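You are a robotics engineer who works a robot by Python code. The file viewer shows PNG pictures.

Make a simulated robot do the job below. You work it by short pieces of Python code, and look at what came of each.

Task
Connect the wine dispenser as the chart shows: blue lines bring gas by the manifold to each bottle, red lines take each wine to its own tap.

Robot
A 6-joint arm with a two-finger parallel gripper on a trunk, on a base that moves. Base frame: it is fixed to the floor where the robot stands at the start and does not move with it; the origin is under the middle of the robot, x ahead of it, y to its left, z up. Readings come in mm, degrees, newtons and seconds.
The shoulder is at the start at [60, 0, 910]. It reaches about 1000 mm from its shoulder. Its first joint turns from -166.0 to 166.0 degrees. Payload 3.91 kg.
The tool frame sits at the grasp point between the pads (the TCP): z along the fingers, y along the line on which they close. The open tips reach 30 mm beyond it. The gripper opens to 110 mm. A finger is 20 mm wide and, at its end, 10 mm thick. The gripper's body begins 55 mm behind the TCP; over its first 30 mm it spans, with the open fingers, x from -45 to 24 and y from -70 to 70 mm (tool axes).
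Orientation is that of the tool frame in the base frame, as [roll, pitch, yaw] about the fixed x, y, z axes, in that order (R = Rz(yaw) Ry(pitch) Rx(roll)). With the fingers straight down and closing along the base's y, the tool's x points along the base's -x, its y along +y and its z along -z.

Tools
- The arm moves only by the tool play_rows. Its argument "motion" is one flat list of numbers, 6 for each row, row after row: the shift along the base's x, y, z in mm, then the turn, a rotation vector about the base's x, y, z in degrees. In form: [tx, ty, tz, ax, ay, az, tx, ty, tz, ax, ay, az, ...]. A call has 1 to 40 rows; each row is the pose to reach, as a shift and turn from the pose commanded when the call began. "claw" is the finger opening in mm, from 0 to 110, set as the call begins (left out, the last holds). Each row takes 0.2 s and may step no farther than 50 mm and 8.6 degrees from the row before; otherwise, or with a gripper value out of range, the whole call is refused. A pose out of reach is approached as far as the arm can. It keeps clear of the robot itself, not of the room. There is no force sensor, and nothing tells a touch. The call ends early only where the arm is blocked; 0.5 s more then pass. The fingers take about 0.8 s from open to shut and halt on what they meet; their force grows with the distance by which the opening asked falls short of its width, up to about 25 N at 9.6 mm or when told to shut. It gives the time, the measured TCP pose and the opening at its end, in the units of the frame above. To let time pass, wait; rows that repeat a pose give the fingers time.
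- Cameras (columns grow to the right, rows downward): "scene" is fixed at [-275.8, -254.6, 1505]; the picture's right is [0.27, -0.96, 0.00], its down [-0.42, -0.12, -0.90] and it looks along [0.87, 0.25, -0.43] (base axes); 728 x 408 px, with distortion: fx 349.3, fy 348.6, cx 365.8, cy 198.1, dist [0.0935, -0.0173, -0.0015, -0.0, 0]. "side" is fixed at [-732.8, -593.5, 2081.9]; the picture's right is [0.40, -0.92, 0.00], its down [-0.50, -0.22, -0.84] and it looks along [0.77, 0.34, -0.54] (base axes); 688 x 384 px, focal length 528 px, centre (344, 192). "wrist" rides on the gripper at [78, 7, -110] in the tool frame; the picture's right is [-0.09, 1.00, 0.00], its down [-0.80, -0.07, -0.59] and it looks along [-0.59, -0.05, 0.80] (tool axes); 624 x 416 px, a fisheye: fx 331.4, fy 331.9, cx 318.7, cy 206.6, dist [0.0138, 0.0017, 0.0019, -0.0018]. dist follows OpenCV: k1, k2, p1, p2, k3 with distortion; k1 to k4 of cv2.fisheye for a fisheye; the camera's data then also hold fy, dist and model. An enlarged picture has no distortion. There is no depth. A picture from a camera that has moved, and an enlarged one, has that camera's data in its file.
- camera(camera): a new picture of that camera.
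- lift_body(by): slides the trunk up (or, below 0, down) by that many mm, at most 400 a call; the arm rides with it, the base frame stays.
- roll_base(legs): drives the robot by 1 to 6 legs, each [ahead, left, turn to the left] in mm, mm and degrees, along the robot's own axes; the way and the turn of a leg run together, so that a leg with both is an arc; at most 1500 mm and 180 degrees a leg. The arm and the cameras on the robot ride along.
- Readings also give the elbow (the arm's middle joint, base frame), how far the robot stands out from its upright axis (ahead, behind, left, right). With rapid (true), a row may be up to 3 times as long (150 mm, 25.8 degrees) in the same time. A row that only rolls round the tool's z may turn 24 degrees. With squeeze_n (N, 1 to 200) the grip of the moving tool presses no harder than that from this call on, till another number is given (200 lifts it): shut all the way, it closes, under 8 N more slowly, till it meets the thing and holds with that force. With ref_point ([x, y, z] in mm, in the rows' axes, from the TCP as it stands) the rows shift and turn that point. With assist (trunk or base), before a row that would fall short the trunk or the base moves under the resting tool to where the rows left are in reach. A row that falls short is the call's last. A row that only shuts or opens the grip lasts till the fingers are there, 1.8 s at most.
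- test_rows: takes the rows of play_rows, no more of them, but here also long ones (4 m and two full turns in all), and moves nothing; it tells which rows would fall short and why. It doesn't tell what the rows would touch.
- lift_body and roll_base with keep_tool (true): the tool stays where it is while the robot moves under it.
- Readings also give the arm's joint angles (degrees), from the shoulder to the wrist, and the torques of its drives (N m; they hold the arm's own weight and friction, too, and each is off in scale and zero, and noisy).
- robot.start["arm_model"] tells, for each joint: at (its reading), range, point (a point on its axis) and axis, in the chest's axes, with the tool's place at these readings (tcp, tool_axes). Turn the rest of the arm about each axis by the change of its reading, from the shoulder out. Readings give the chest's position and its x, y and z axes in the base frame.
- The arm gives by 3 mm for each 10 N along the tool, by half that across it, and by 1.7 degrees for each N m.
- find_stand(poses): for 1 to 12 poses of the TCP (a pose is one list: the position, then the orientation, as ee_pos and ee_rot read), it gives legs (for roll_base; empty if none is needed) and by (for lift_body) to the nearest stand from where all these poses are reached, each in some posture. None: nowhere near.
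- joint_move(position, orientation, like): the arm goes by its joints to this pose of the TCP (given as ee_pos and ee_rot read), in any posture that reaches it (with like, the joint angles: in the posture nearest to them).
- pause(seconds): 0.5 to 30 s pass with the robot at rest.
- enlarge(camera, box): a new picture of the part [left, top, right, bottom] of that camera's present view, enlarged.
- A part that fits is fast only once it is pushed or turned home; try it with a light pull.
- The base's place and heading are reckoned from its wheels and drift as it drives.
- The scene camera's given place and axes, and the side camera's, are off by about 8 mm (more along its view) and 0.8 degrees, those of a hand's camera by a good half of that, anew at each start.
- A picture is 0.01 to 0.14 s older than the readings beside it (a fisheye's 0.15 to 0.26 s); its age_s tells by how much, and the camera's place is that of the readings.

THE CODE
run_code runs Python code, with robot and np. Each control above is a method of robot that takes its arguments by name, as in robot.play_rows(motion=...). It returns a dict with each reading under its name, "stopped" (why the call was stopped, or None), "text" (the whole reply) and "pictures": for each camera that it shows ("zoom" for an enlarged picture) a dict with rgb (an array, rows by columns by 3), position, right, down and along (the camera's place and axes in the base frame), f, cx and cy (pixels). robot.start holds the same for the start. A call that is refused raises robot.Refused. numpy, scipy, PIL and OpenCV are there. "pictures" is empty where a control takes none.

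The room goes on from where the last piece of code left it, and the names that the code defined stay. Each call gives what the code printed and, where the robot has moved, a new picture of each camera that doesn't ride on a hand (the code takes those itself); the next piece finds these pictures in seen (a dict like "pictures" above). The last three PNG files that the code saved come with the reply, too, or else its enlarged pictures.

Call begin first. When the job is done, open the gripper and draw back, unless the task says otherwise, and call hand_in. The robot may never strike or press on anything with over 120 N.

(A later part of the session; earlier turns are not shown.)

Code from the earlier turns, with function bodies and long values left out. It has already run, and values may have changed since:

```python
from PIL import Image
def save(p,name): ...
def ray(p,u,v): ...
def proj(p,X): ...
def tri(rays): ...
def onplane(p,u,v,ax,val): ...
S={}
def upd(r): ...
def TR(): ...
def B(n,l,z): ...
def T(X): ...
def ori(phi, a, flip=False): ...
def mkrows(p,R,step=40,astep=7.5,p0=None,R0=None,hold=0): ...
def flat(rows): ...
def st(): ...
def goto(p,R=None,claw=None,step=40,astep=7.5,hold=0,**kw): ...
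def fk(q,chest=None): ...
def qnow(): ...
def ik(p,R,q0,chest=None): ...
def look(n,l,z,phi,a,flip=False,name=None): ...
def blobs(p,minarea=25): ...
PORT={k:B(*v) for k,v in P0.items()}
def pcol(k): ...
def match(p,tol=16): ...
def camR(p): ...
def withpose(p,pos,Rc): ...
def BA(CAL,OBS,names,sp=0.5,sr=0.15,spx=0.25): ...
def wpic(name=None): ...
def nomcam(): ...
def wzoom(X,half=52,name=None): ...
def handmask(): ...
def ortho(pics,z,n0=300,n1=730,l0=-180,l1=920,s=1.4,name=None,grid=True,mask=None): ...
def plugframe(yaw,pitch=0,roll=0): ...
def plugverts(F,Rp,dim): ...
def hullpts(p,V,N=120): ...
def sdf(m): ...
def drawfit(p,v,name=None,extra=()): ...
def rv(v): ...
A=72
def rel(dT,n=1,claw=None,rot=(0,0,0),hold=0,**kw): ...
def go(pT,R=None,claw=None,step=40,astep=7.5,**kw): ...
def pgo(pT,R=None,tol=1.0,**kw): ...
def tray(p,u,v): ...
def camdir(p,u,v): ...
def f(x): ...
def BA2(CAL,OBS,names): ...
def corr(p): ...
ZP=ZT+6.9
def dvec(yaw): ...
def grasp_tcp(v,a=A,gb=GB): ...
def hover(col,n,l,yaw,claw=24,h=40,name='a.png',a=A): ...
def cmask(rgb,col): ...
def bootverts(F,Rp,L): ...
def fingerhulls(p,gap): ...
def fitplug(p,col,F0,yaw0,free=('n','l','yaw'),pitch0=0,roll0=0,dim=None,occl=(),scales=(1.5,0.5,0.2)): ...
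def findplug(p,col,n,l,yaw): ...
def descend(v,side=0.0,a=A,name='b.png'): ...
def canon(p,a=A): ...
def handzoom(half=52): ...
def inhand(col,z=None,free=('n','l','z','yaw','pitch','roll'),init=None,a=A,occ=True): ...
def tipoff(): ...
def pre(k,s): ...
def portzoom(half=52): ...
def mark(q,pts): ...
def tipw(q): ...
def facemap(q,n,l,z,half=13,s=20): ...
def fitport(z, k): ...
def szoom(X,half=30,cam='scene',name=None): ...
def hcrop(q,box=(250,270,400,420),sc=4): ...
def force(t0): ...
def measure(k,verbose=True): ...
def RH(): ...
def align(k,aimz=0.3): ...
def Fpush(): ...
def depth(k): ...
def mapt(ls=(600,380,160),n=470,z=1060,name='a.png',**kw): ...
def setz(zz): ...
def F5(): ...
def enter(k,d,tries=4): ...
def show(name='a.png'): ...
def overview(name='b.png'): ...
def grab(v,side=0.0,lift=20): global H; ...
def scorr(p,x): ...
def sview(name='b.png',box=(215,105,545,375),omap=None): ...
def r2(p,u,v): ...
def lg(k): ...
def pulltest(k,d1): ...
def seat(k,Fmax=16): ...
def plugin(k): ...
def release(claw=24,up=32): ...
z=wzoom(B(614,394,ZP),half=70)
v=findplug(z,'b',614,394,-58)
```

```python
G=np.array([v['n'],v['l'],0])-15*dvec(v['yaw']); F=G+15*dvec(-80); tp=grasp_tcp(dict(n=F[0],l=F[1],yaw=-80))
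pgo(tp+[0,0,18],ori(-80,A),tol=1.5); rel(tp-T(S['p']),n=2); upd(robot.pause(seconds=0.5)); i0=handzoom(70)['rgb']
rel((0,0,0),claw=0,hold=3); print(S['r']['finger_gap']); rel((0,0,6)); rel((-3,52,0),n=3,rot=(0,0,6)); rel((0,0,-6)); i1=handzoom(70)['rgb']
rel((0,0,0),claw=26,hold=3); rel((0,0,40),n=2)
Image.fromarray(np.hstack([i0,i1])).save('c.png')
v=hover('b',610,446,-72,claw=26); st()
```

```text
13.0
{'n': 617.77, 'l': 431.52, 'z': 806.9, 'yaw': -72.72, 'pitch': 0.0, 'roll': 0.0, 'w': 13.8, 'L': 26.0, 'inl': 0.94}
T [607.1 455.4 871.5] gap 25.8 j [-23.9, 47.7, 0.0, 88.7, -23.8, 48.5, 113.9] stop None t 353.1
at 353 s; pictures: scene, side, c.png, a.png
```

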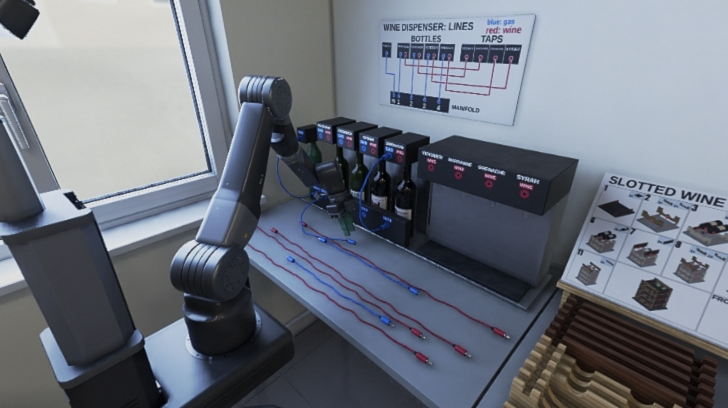

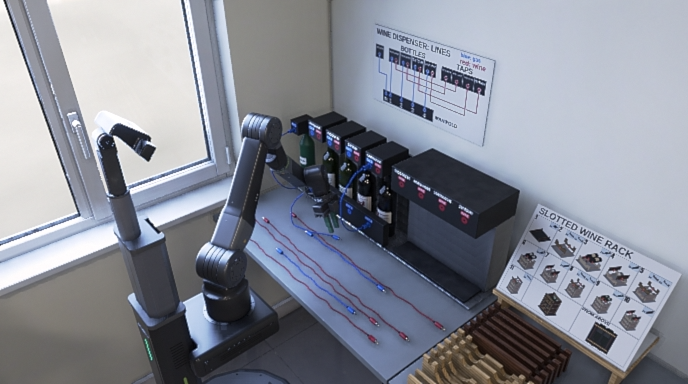

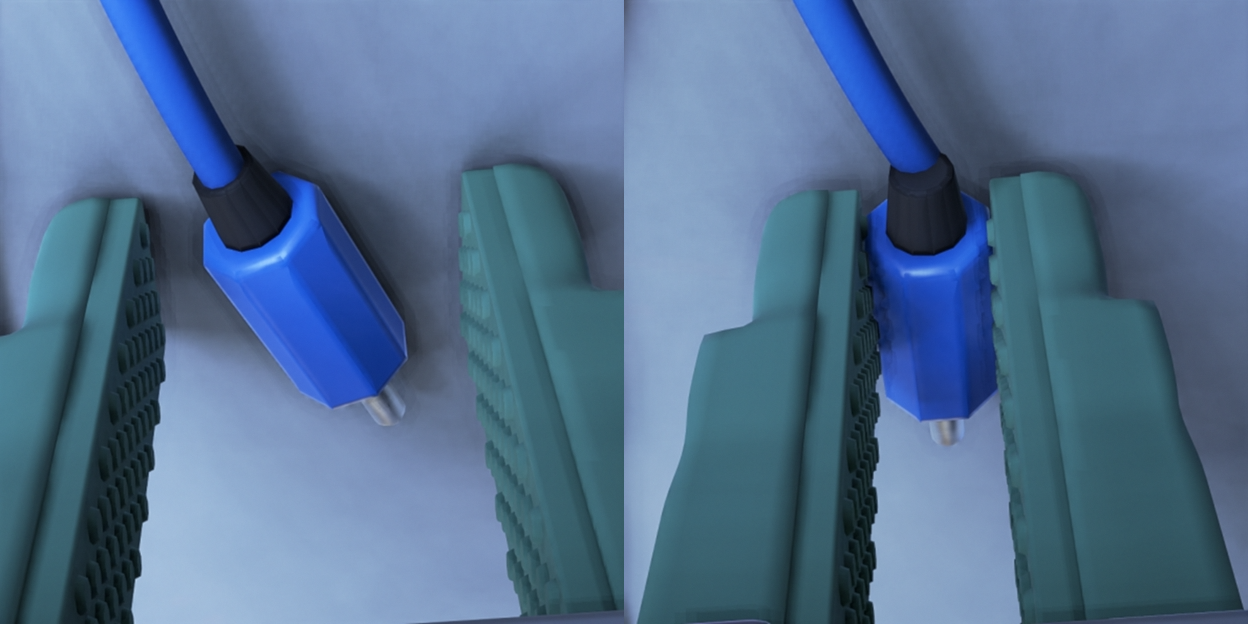

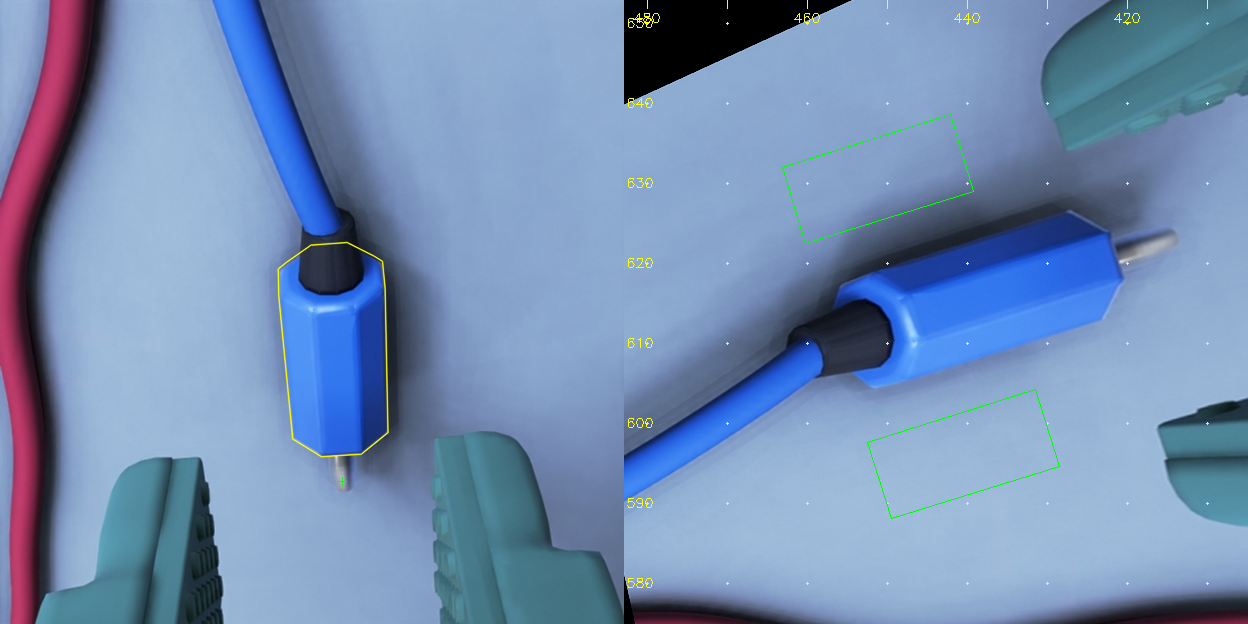

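```python
grab(v)
go((560,510,930),ori(-60,A),step=25); go((555,610,1070),ori(-20,A),step=25); go(pre('Mg',50),ori(0,A),step=25); st()
ok=plugin('Mg'); sview('b.png',box=(225,90,385,250))
```

```text
low {'n': 617.88, 'l': 431.93, 'z': 806.9, 'yaw': -72.15, 'pitch': 0.0, 'roll': 0.0, 'w': 13.8, 'L': 26.0, 'inl': 0.84}
at [-0.2 -1.5  0.7]
open {'n': 24.03, 'l': 0.25, 'z': -28.28, 'yaw': 0.33, 'pitch': 0.0, 'roll': 0.91, 'w': 13.8, 'L': 26.0, 'inl': 1.0} z by pose -26.6
held {'n': 23.26, 'l': 0.21, 'z': -27.89, 'yaw': 0.0, 'pitch': 0.0, 'roll': 0.35, 'w': 13.8, 'L': 26.0, 'inl': 1.0} gap 12.9
free {'n': 22.98, 'l': 0.26, 'z': -27.89, 'yaw': 0.27, 'pitch': -1.72, 'roll': 0.95, 'w': 13.8, 'L': 26.0, 'inl': 1.0}
T [ 618.8  701.1 1160.6] gap 12.9 j [-42.4, 36.4, 0.0, 54.1, -12.5, 76.3, 45.4] stop None t 363.2
  port-tip [18.01, 0.76, 2.23] rad 10.40 88 resp 101 dn_pose 18.4
  port-tip [7.88, 0.3, 0.37] rad 10.43 65 resp 91 dn_pose 8.5
  port-tip [5.51, -0.65, -0.45] rad 10.42 51 resp 68 dn_pose 6.1
  port-tip [3.64, 0.33, -1.17] rad 10.41 41 resp 51 dn_pose 4.1
  port-tip [2.41, 0.1, -1.05] rad 10.42 40 resp 49 dn_pose 3.0
  port-tip [3.23, -0.37, -0.79] rad 10.41 43 resp 52 dn_pose 3.7
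  enter adv 1.0 depth 0.7 F 0.4 [ 0.1 -0.  -0.2]
  enter adv 2.8 depth 2.2 F -0.3 [ 0.6 -0.9 -1.2]
  enter adv 4.6 depth 2.8 F 1.4 [ 3.1 -1.2 -1.6]
  enter adv 6.4 depth 5.2 F 2.1 [ 2.5  0.4 -0.1]
  seat 5.7/3.3 7.1/6.4 7.3/8.5 9.3/12.0 12.3/8.6 12.7/10.1 12.8/14.7 13.2/18.0
  pull 13.3/2.2 13.3/1.2 13.3/1.6 12.0/0.0 12.0/-3.1 depth 12.6 -> 11.8
  again 7.7, rest 0.4
OK Mg
at 384 s; pictures: scene, side, c.png, a.png, b.png
```

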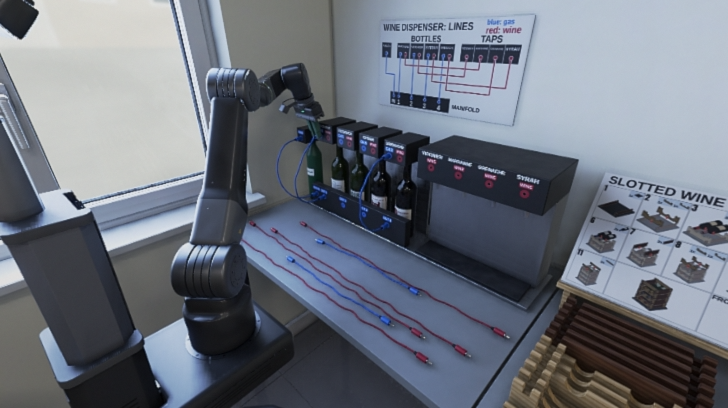

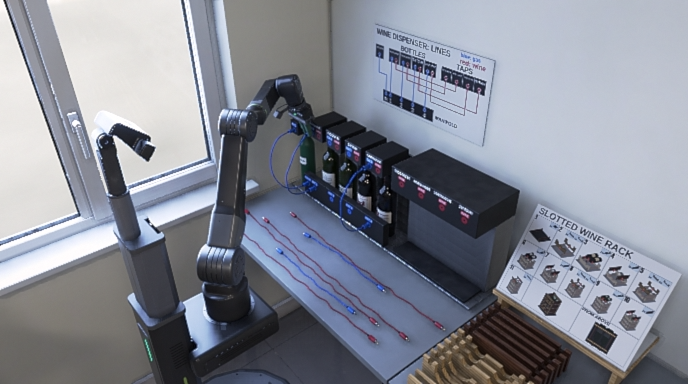

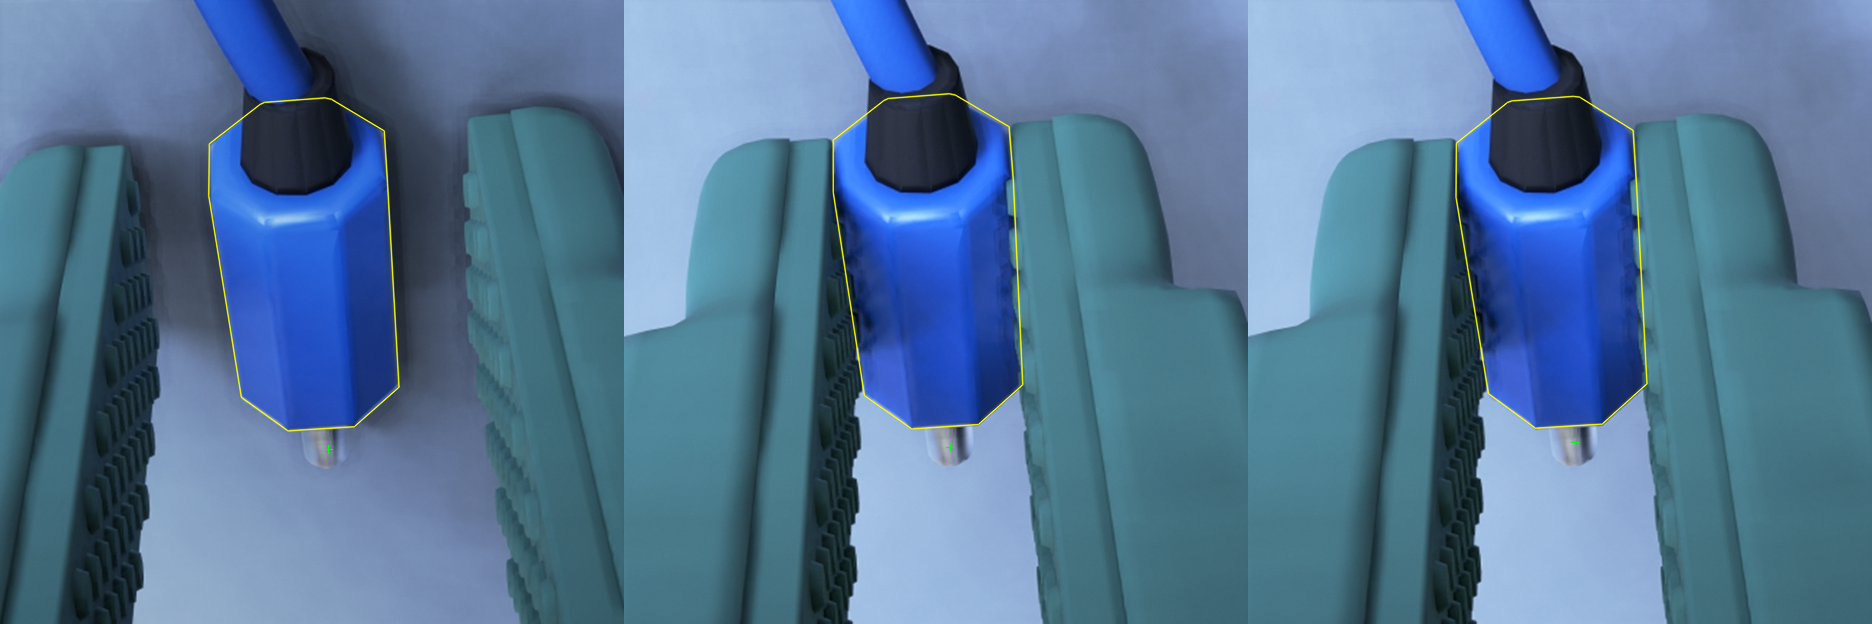

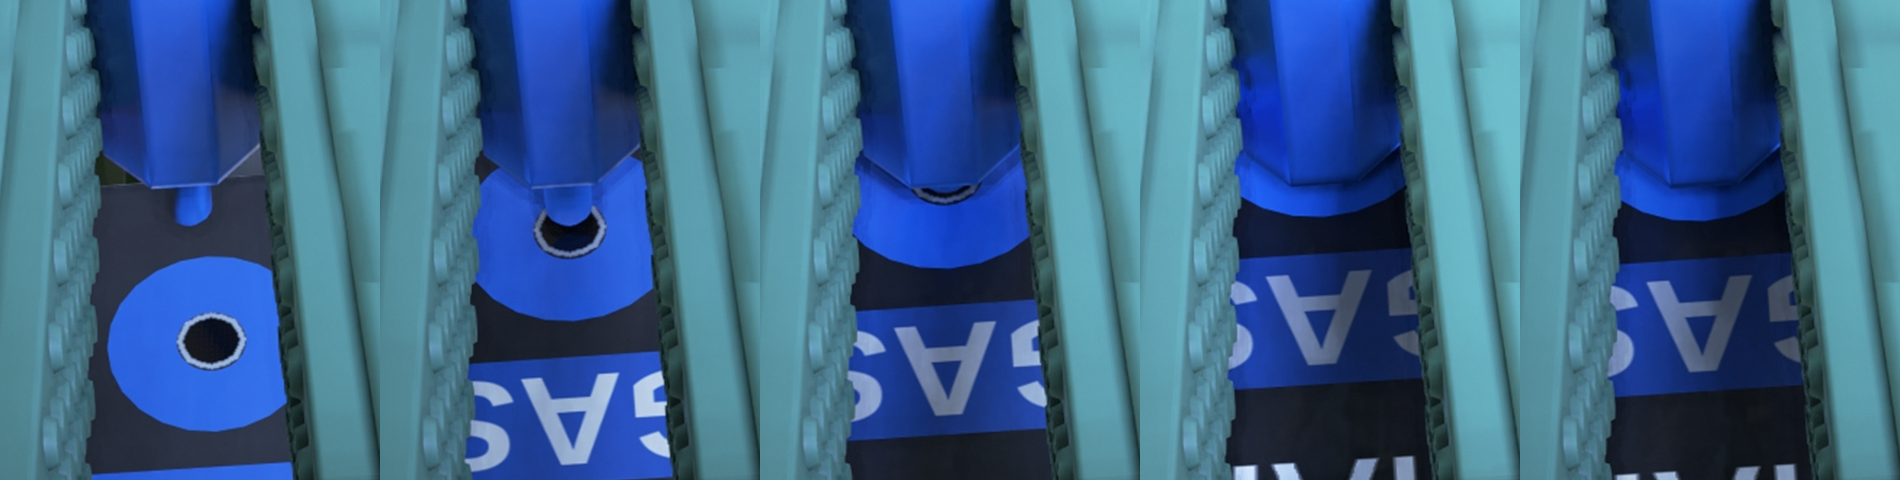

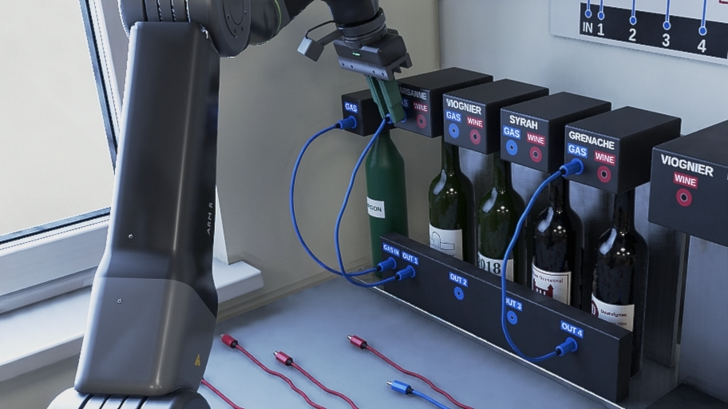

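```python
release(); go((480,600,1170),ori(0,80),claw=110); upd(robot.lift_body(by=-50,keep_tool=True))
M=mapt((560,260),n=440,z=1090)
```

```text
at 395 s; pictures: scene, side, a.png
```

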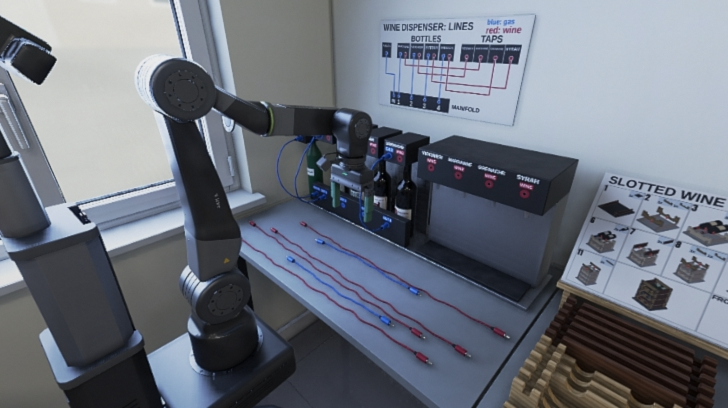

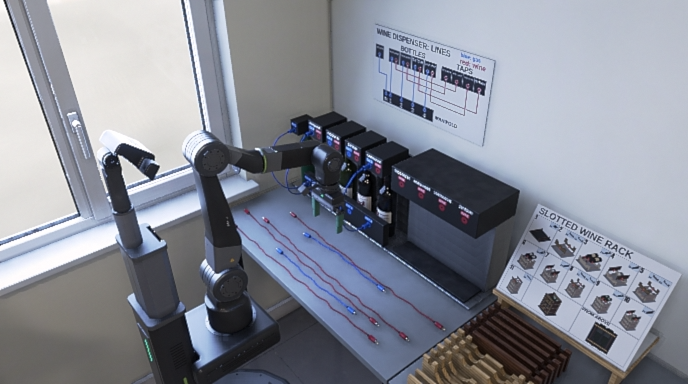

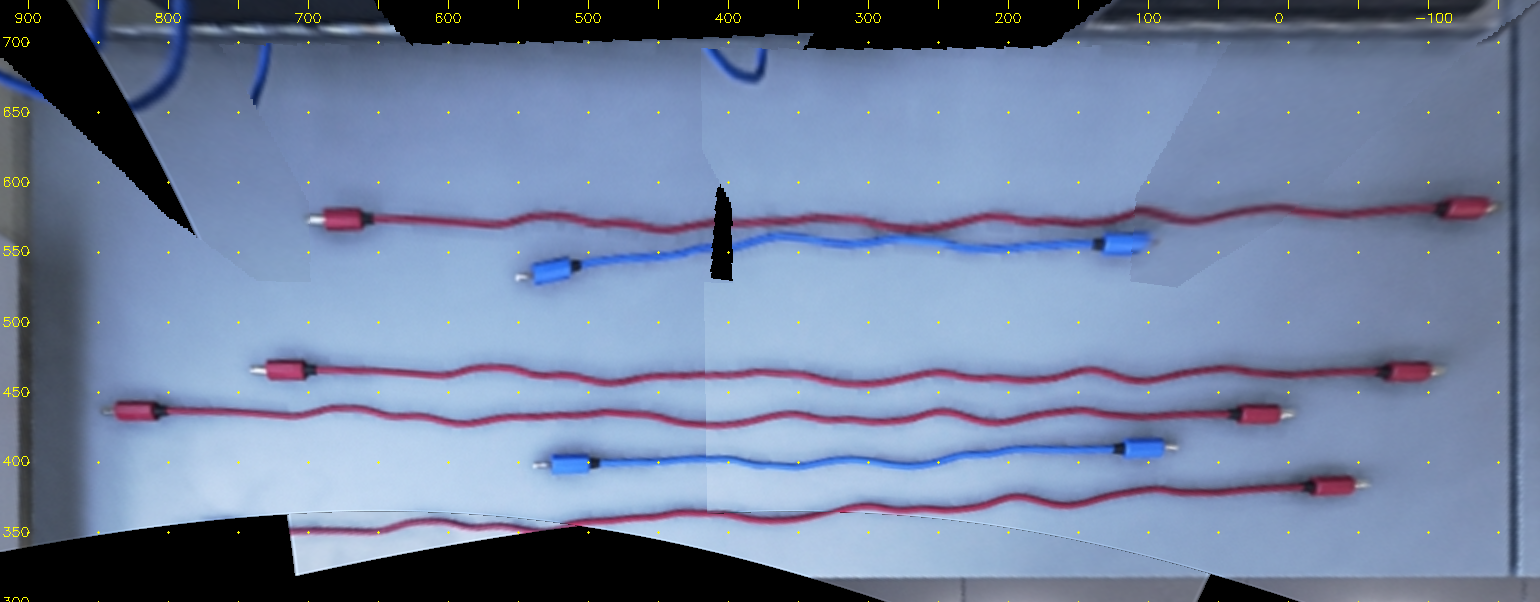

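```python
go((450,500,1000),ori(50,A),claw=26); go((510,520,920),ori(102,A))
v=hover('b',536,527,102,claw=26); grab(v)
go((490,510,930),ori(105,A),step=25); go((400,490,1000),ori(110,A),step=15)
p=sview(box=(250,190,470,320),omap='a.png')
```

```text
{'n': 534.12, 'l': 537.85, 'z': 806.9, 'yaw': 101.91, 'pitch': 0.0, 'roll': 0.0, 'w': 13.8, 'L': 26.0, 'inl': 0.97}
low {'n': 534.63, 'l': 536.6, 'z': 806.9, 'yaw': 101.43, 'pitch': 0.0, 'roll': 0.0, 'w': 13.8, 'L': 26.0, 'inl': 0.91}
at [-1.1  0.7  0.8]
open {'n': 24.79, 'l': -0.79, 'z': -28.34, 'yaw': 0.06, 'pitch': 0.0, 'roll': -0.01, 'w': 13.8, 'L': 26.0, 'inl': 1.0} z by pose -26.6
held {'n': 24.68, 'l': 0.21, 'z': -27.96, 'yaw': 0.0, 'pitch': 0.0, 'roll': 0.21, 'w': 13.8, 'L': 26.0, 'inl': 1.0} gap 12.8
free {'n': 24.66, 'l': 0.21, 'z': -27.96, 'yaw': 0.22, 'pitch': -0.06, 'roll': -1.22, 'w': 13.8, 'L': 26.0, 'inl': 1.0}
at 409 s; pictures: scene, side, c.png, b.png, a.png
```

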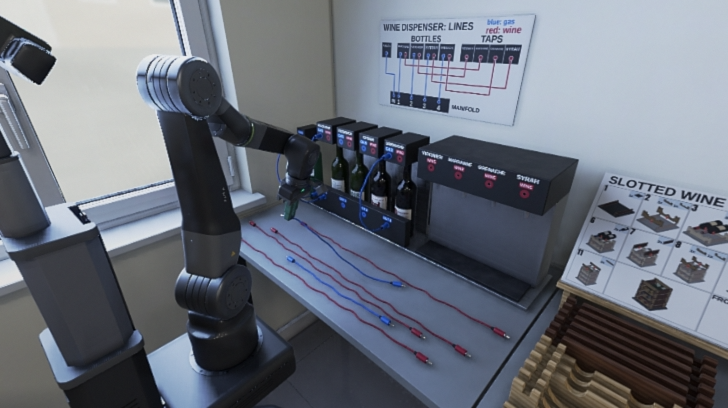

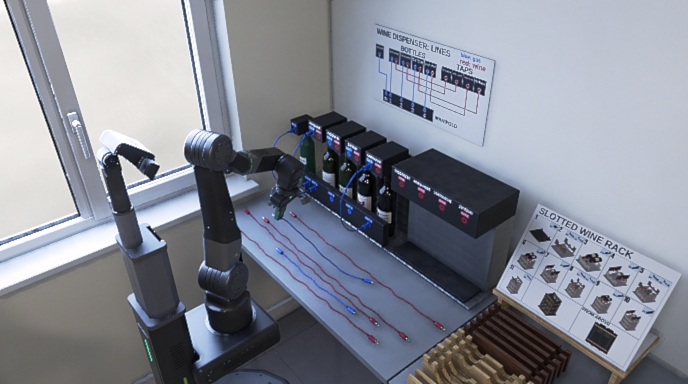

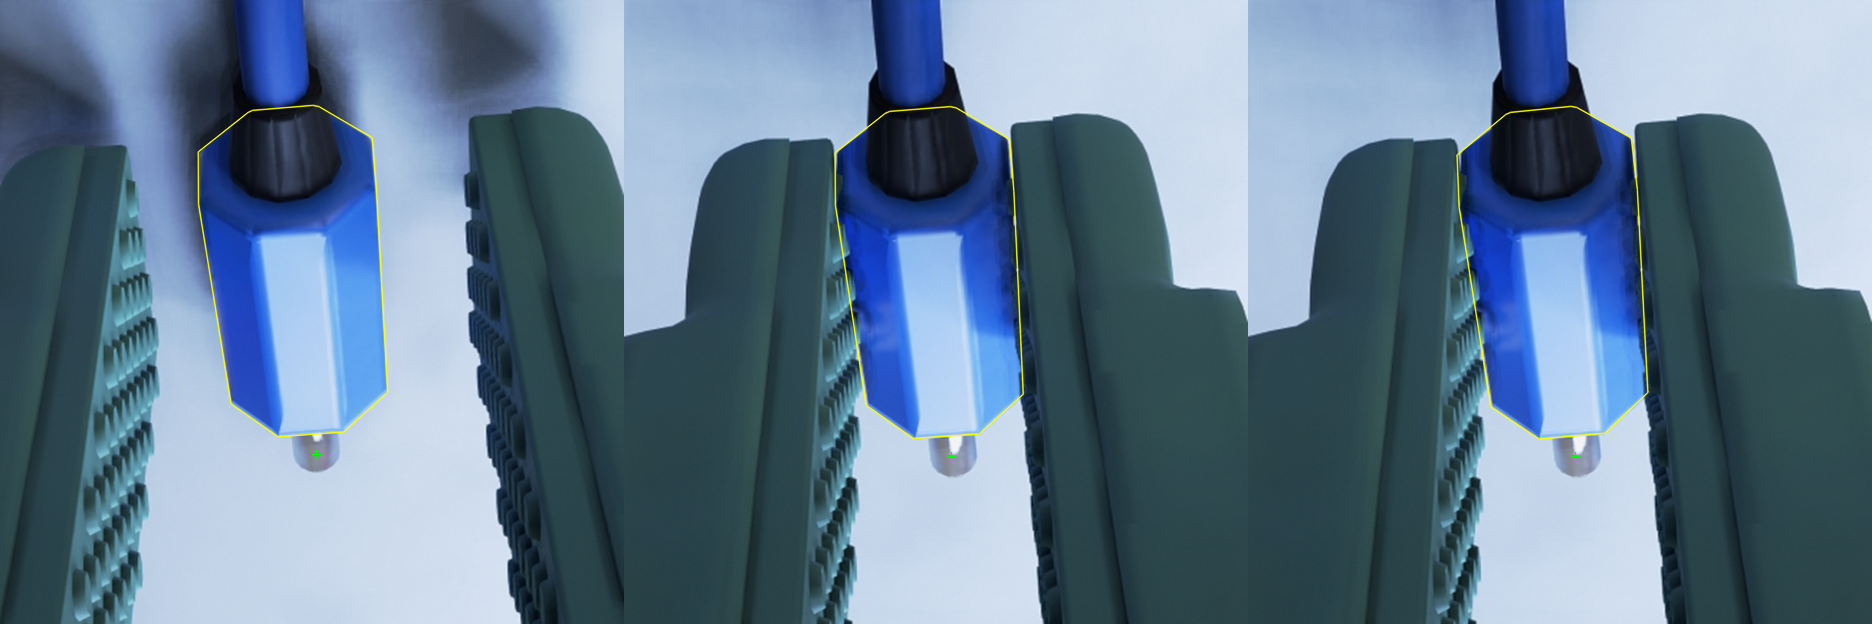

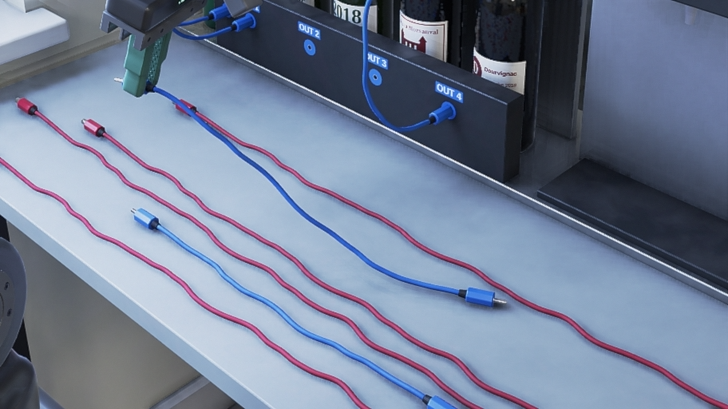

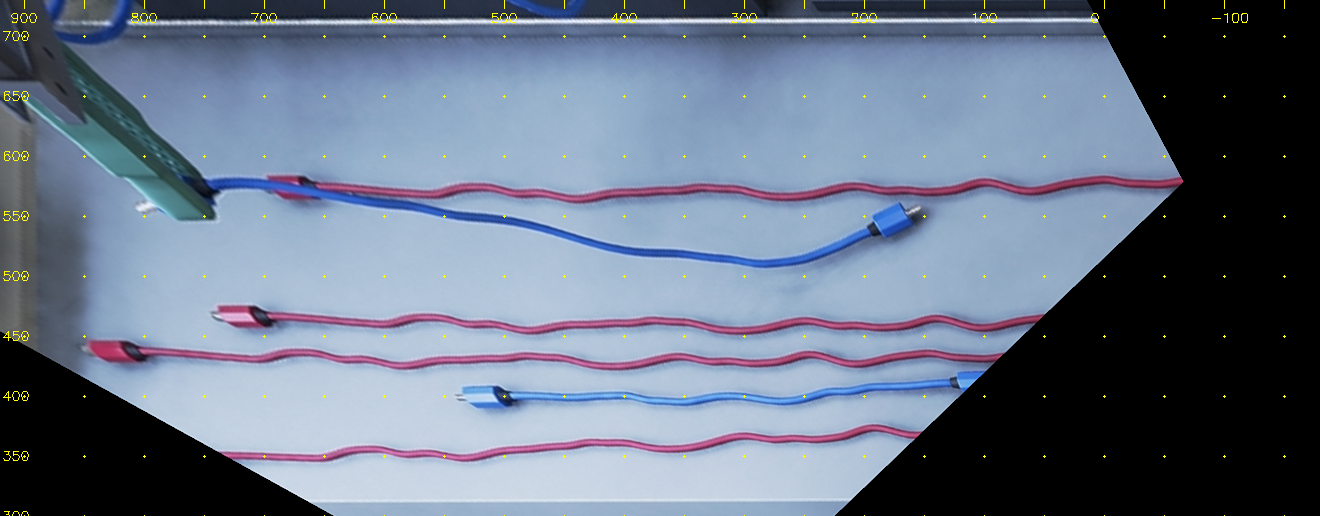

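```python
go((390,490,1030),ori(110,A),step=15); go((470,510,960),ori(45,A),step=25); go((550,490,915),ori(5,A),step=25); go(pre('O3',45),ori(0,A),step=25); st()
ok=plugin('O3'); p=sview(box=(250,190,470,320),omap='c.png')
```

```text
T [622.8 468.6 898.7] gap 12.8 j [-20.9, 36.4, 0.0, 92.0, -11.6, 35.4, 30.8] stop None t 415.2
  port-tip [18.28, 2.0, 2.29] rad 10.38 82 resp 115 dn_pose 18.5
  port-tip [6.97, -0.31, 1.23] rad 10.31 64 resp 105 dn_pose 6.6
  port-tip [4.81, -0.59, -0.07] rad 10.33 54 resp 86 dn_pose 4.7
  port-tip [3.04, -0.35, -0.1] rad 10.32 47 resp 69 dn_pose 2.8
  enter adv 1.0 depth 0.6 F 0.3 [ 0.3 -0.1 -0.1]
  enter adv 2.8 depth 2.8 F 1.7 [ 2.4 -0.9  0.9]
  enter adv 4.6 depth 4.1 F 3.4 [ 4.  -0.2 -0.3]
  seat 6.0/2.6 6.2/5.9 6.7/7.0 8.2/10.1 8.6/12.3 11.4/10.7 11.8/11.6 13.4/19.2
  pull 13.2/1.8 13.2/-1.9 13.1/-5.8 depth 13.0 -> 12.8
  again 11.3, rest -0.2
OK O3
at 431 s; pictures: scene, side, a.png, b.png, c.png
```

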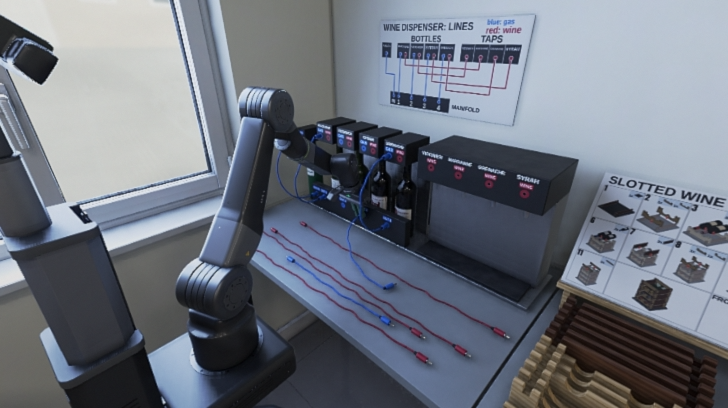

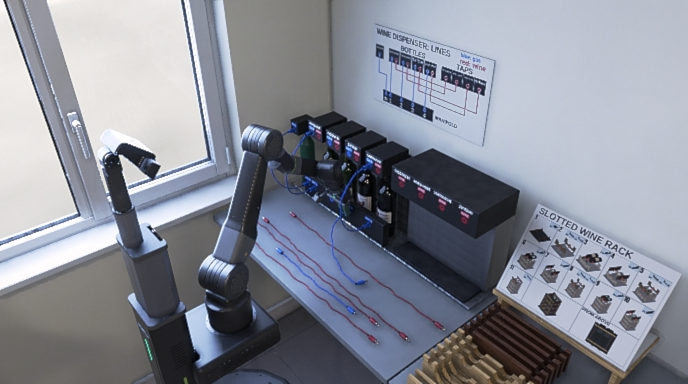

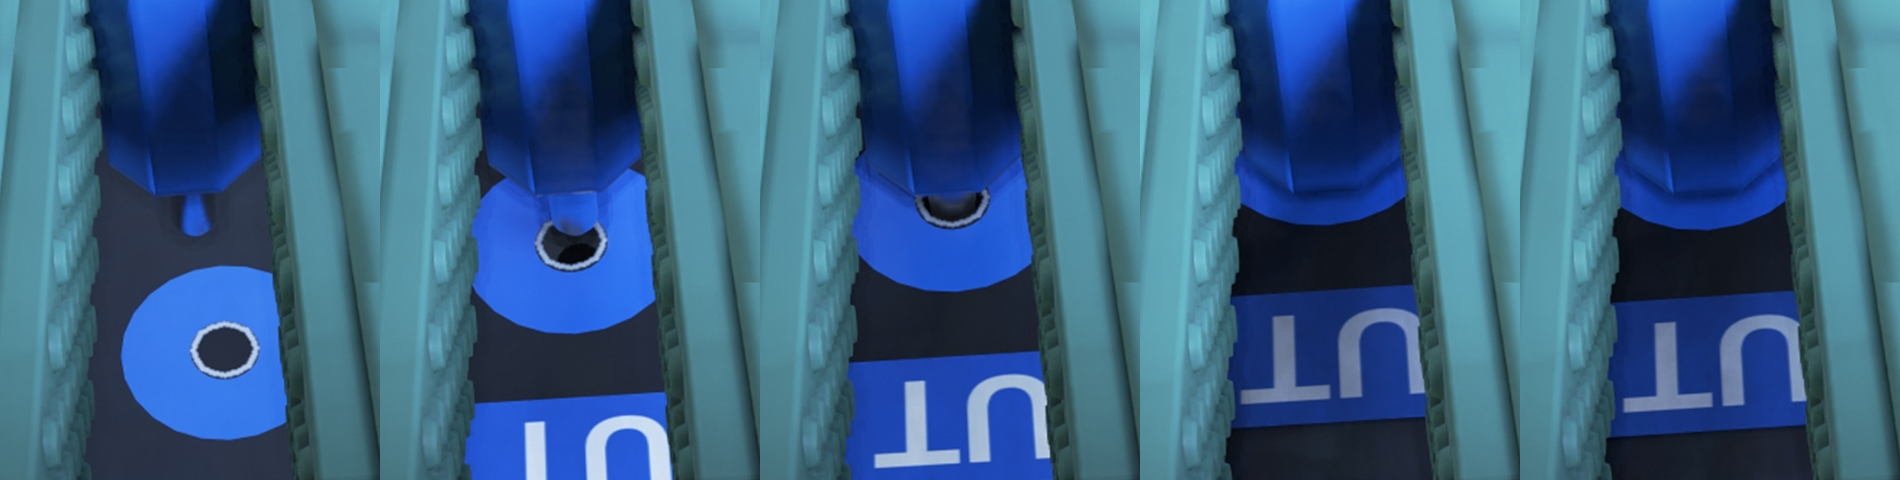

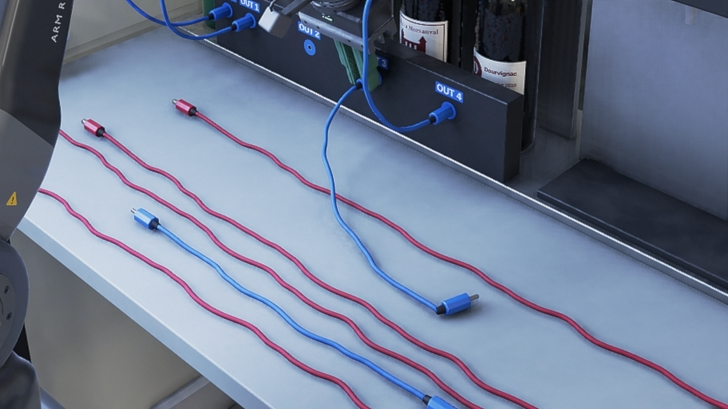

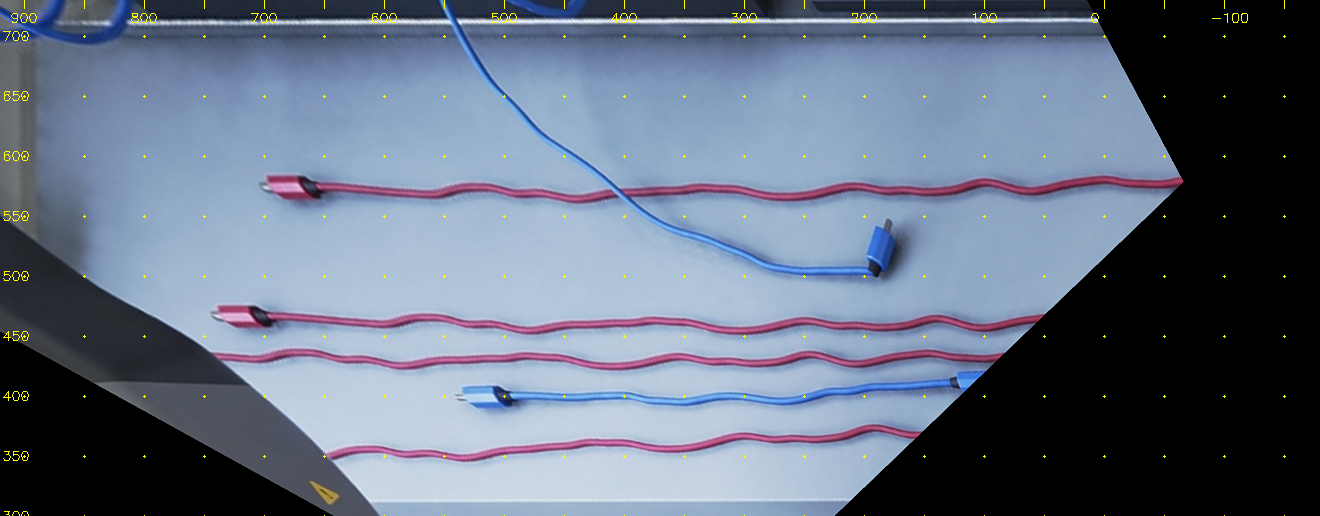

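```python
release(); go((470,460,970),ori(0,A),claw=22); go((470,200,930),ori(-15,A))
v=hover('b',522,186,-15,claw=22); st()
```

```text
{'n': 531.65, 'l': 182.49, 'z': 806.9, 'yaw': -17.21, 'pitch': 0.0, 'roll': 0.0, 'w': 13.8, 'L': 26.0, 'inl': 1.0}
T [508.4 187.7 871.4] gap 22.0 j [13.6, 30.0, 0.0, 108.7, -2.1, 23.3, 4.5] stop None t 440.3
at 440 s; pictures: scene, side, a.png
```

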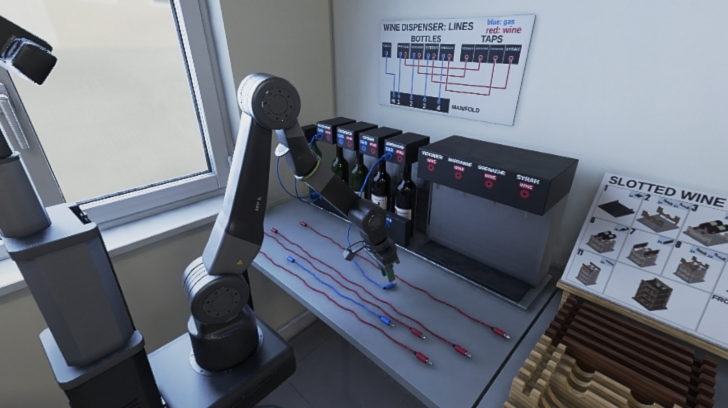

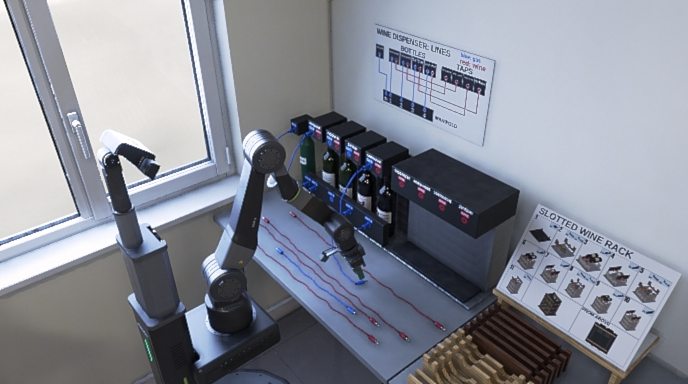

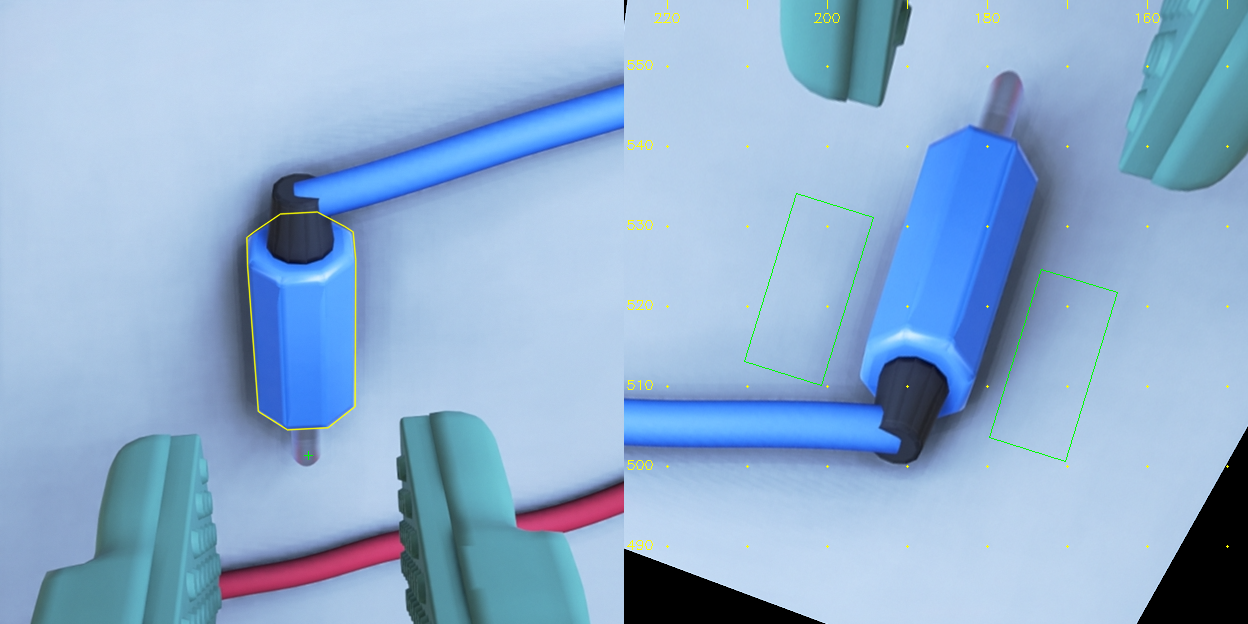

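```python
grab(v)
go((490,215,890),ori(-65,A),step=25); go((445,330,910),ori(-60,A),step=25); go((470,440,1010),ori(-30,A),step=25); go((540,470,1120),ori(0,A),step=25); go(pre('Sg',50),ori(0,A),step=25); st()
ok=plugin('Sg'); sview('b.png',box=(260,100,420,260))
```

```text
low {'n': 533.19, 'l': 182.34, 'z': 806.9, 'yaw': -17.36, 'pitch': 0.0, 'roll': 0.0, 'w': 13.8, 'L': 26.0, 'inl': 1.0}
at [-1.   0.7 -1.2]
open {'n': 24.01, 'l': 0.49, 'z': -26.25, 'yaw': -0.4, 'pitch': 0.0, 'roll': 0.83, 'w': 13.8, 'L': 26.0, 'inl': 1.0} z by pose -24.6
held {'n': 23.08, 'l': 0.14, 'z': -25.88, 'yaw': 0.0, 'pitch': 0.0, 'roll': 0.49, 'w': 13.8, 'L': 26.0, 'inl': 0.9} gap 12.8
free {'n': 22.86, 'l': 0.13, 'z': -25.88, 'yaw': -0.34, 'pitch': -1.96, 'roll': -0.1, 'w': 13.8, 'L': 26.0, 'inl': 1.0}
T [ 616.6  471.  1159.7] gap 12.8 j [-21.5, 21.1, 0.0, 68.1, -7.3, 74.0, 24.0] stop None t 453.3
  port-tip [17.46, 0.34, 1.92] rad 10.34 90 resp 122 dn_pose 17.4
  port-tip [8.36, -0.64, -2.09] rad 10.35 54 resp 104 dn_pose 8.4
  port-tip [5.6, -0.64, 0.44] rad 10.29 54 resp 106 dn_pose 5.1
  port-tip [3.9, 0.91, 0.25] rad 10.31 55 resp 88 dn_pose 3.6
  port-tip [2.72, -0.28, 0.06] rad 10.34 42 resp 64 dn_pose 2.7
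  enter adv 1.0 depth 0.1 F 0.1 [-0.1 -0.2  0.6]
  enter adv 2.8 depth 1.6 F 0.4 [ 0.3  1.  -1. ]
  enter adv 4.6 depth 2.6 F 2.1 [ 2.4  1.7 -1.9]
  enter adv 6.4 depth 2.9 F 3.3 [ 4.   0.3 -0.7]
  enter adv 8.2 depth 5.9 F 4.1 [ 4.   1.2 -0.3]
  seat 5.5/6.9 7.0/9.3 7.4/10.8 11.3/8.9 12.9/12.4 13.0/17.7
  pull 12.9/0.4 13.0/-0.2 12.3/-6.8 depth 12.5 -> 11.8
  again 8.0, rest 0.9
OK Sg
at 472 s; pictures: scene, side, c.png, a.png, b.png
```

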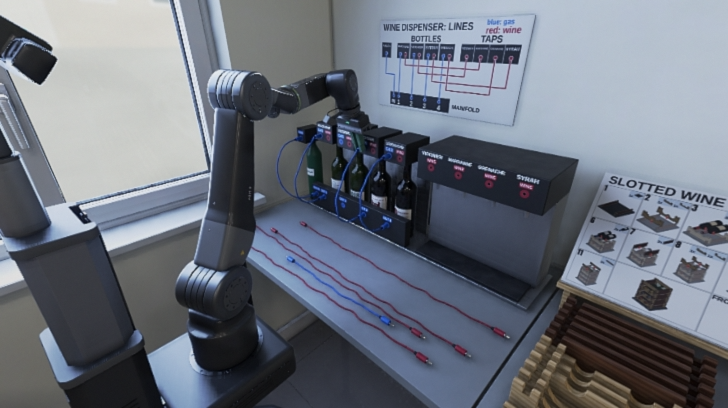

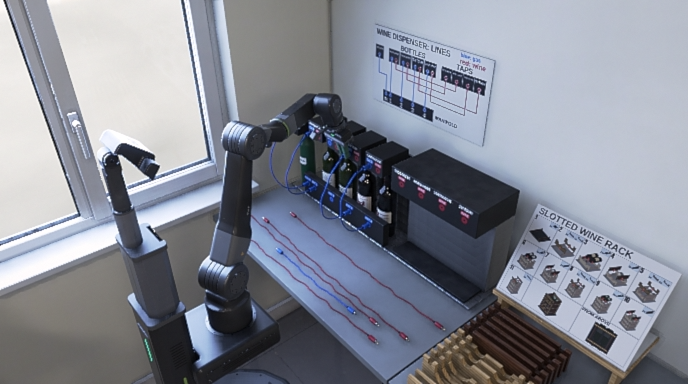

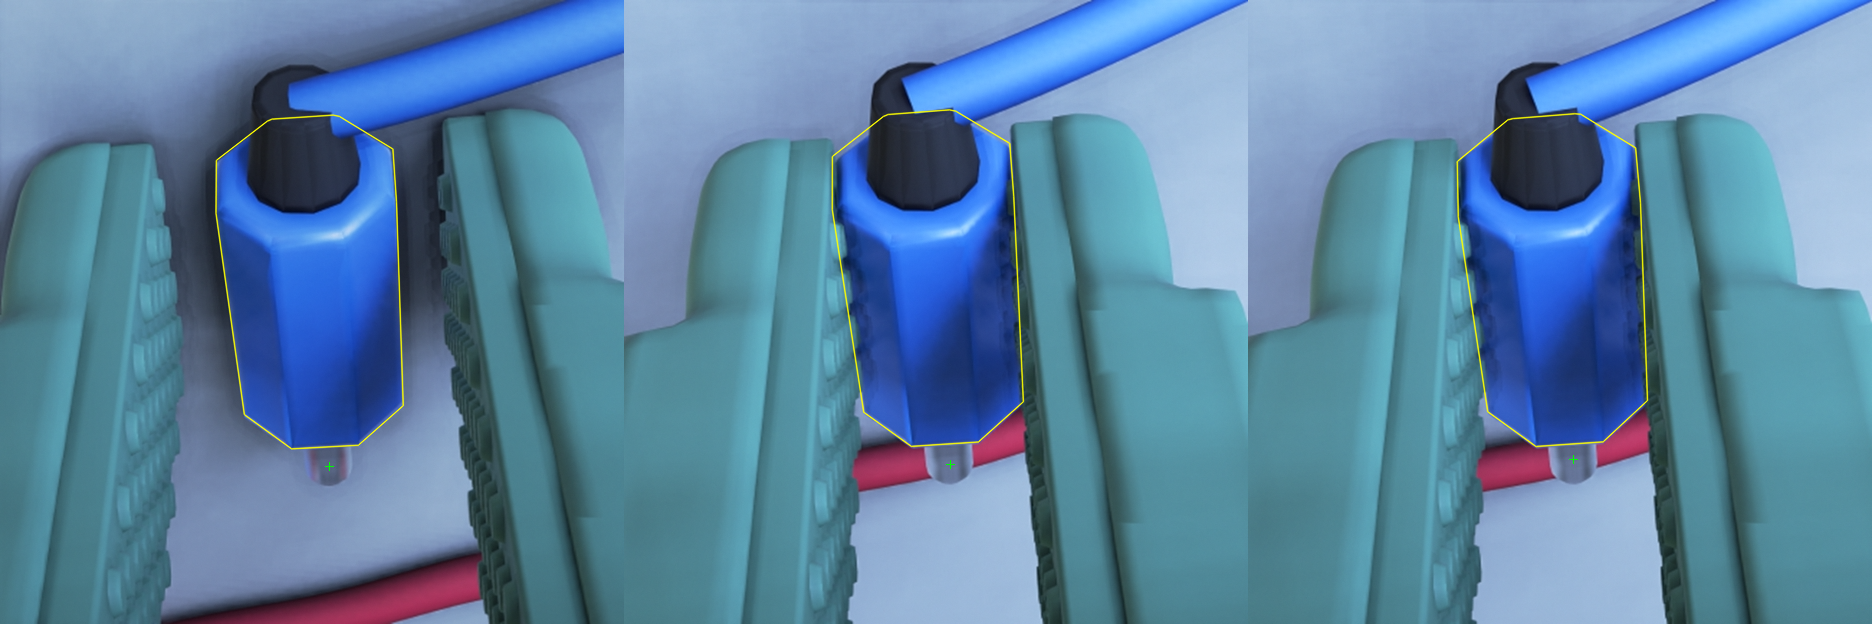

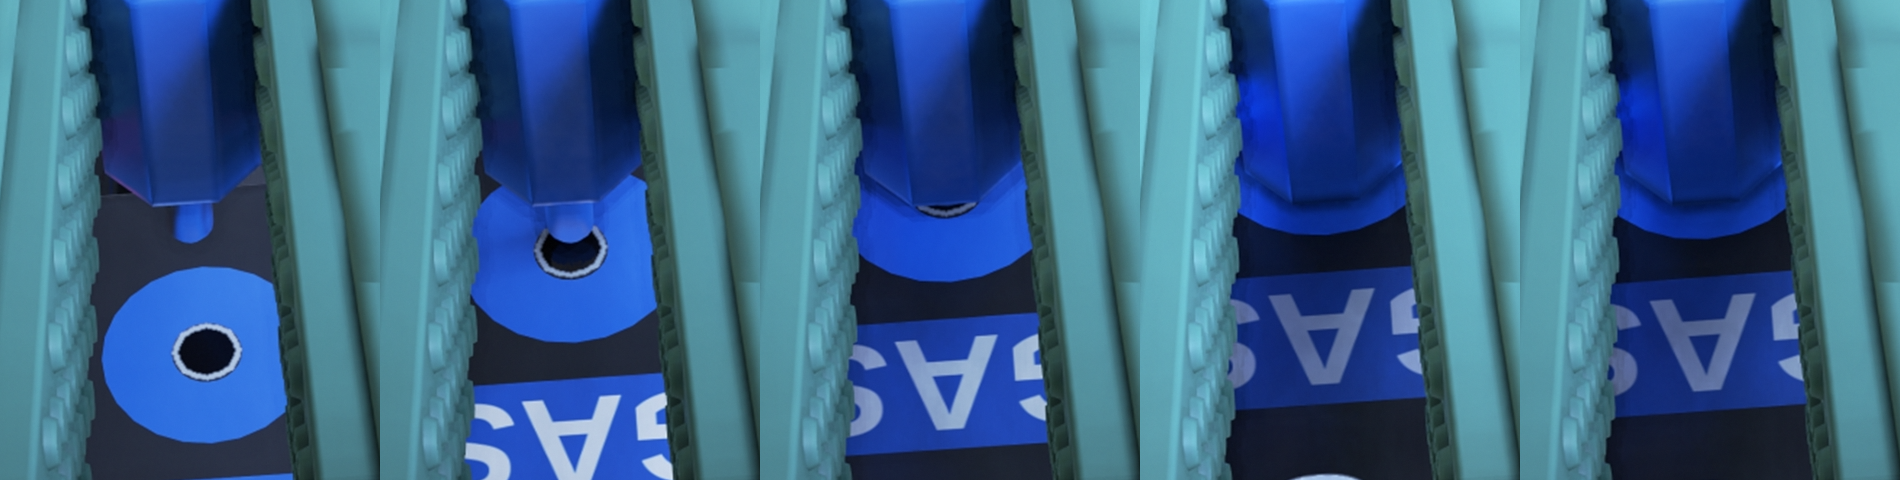

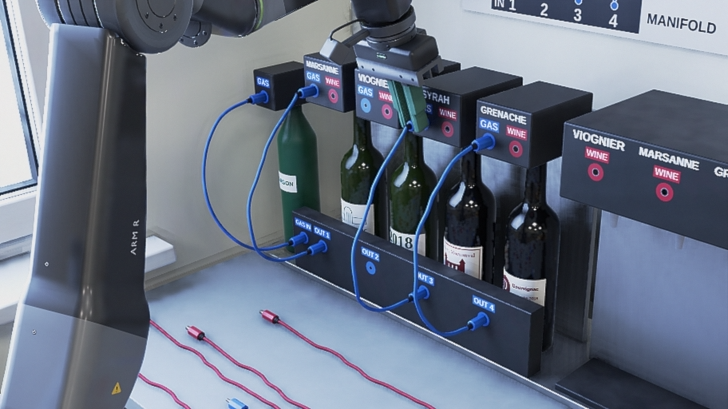

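```python
release(); go((440,585,1120),ori(0,65),claw=110); upd(robot.pause(seconds=0.5)); wa=wpic('d.png')
for pT in [(405,300,1170),(410,140,1290),(500,290,1290)]: print(ik(B(*pT),ori(90,A),[0,10,90,0,80,-90]))
go((410,540,960),ori(60,A),claw=24); go((400,510,910),ori(91,A))
v=hover('b',399,513,91,claw=24); grab(v); st()
Image.open('d.png').save('b.png')
```

```text
(array([ 10. ,   1.1,  83.6,  17.9,  97.7, -96.5]), np.float64(2.540178931612982e-13))
(array([  33.3,   13.7,   51.9,   18.1,  122.8, -113.1]), np.float64(2.0647528095758256e-13))
(array([  9.5,  14.7,  50.4,  19.8, 116. , -89.4]), np.float64(4.50388538128544e-13))
Traceback (most recent call last):
  File "code59", line 5, in <module>
    v=hover('b',399,513,91,claw=24); grab(v); st()
  File "code20", line 50, in hover
    z=wzoom(B(n,l,ZP),half=70); v=findplug(z,col,n,l,yaw); print(rv(v))
                                  ~~~~~~~~^^^^^^^^^^^^^^^
  File "code22", line 31, in findplug
    i=1+np.argmin([np.linalg.norm(c-200) for c in cen[1:]]); n,l=n+40-cen[i][1]/s,l+40-cen[i][0]/s
        ~~~~~~~~~^^^^^^^^^^^^^^^^^^^^^^^^^^^^^^^^^^^^^^^^^^
ValueError: attempt to get argmin of an empty sequence
at 483 s; pictures: scene, side, d.png
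```

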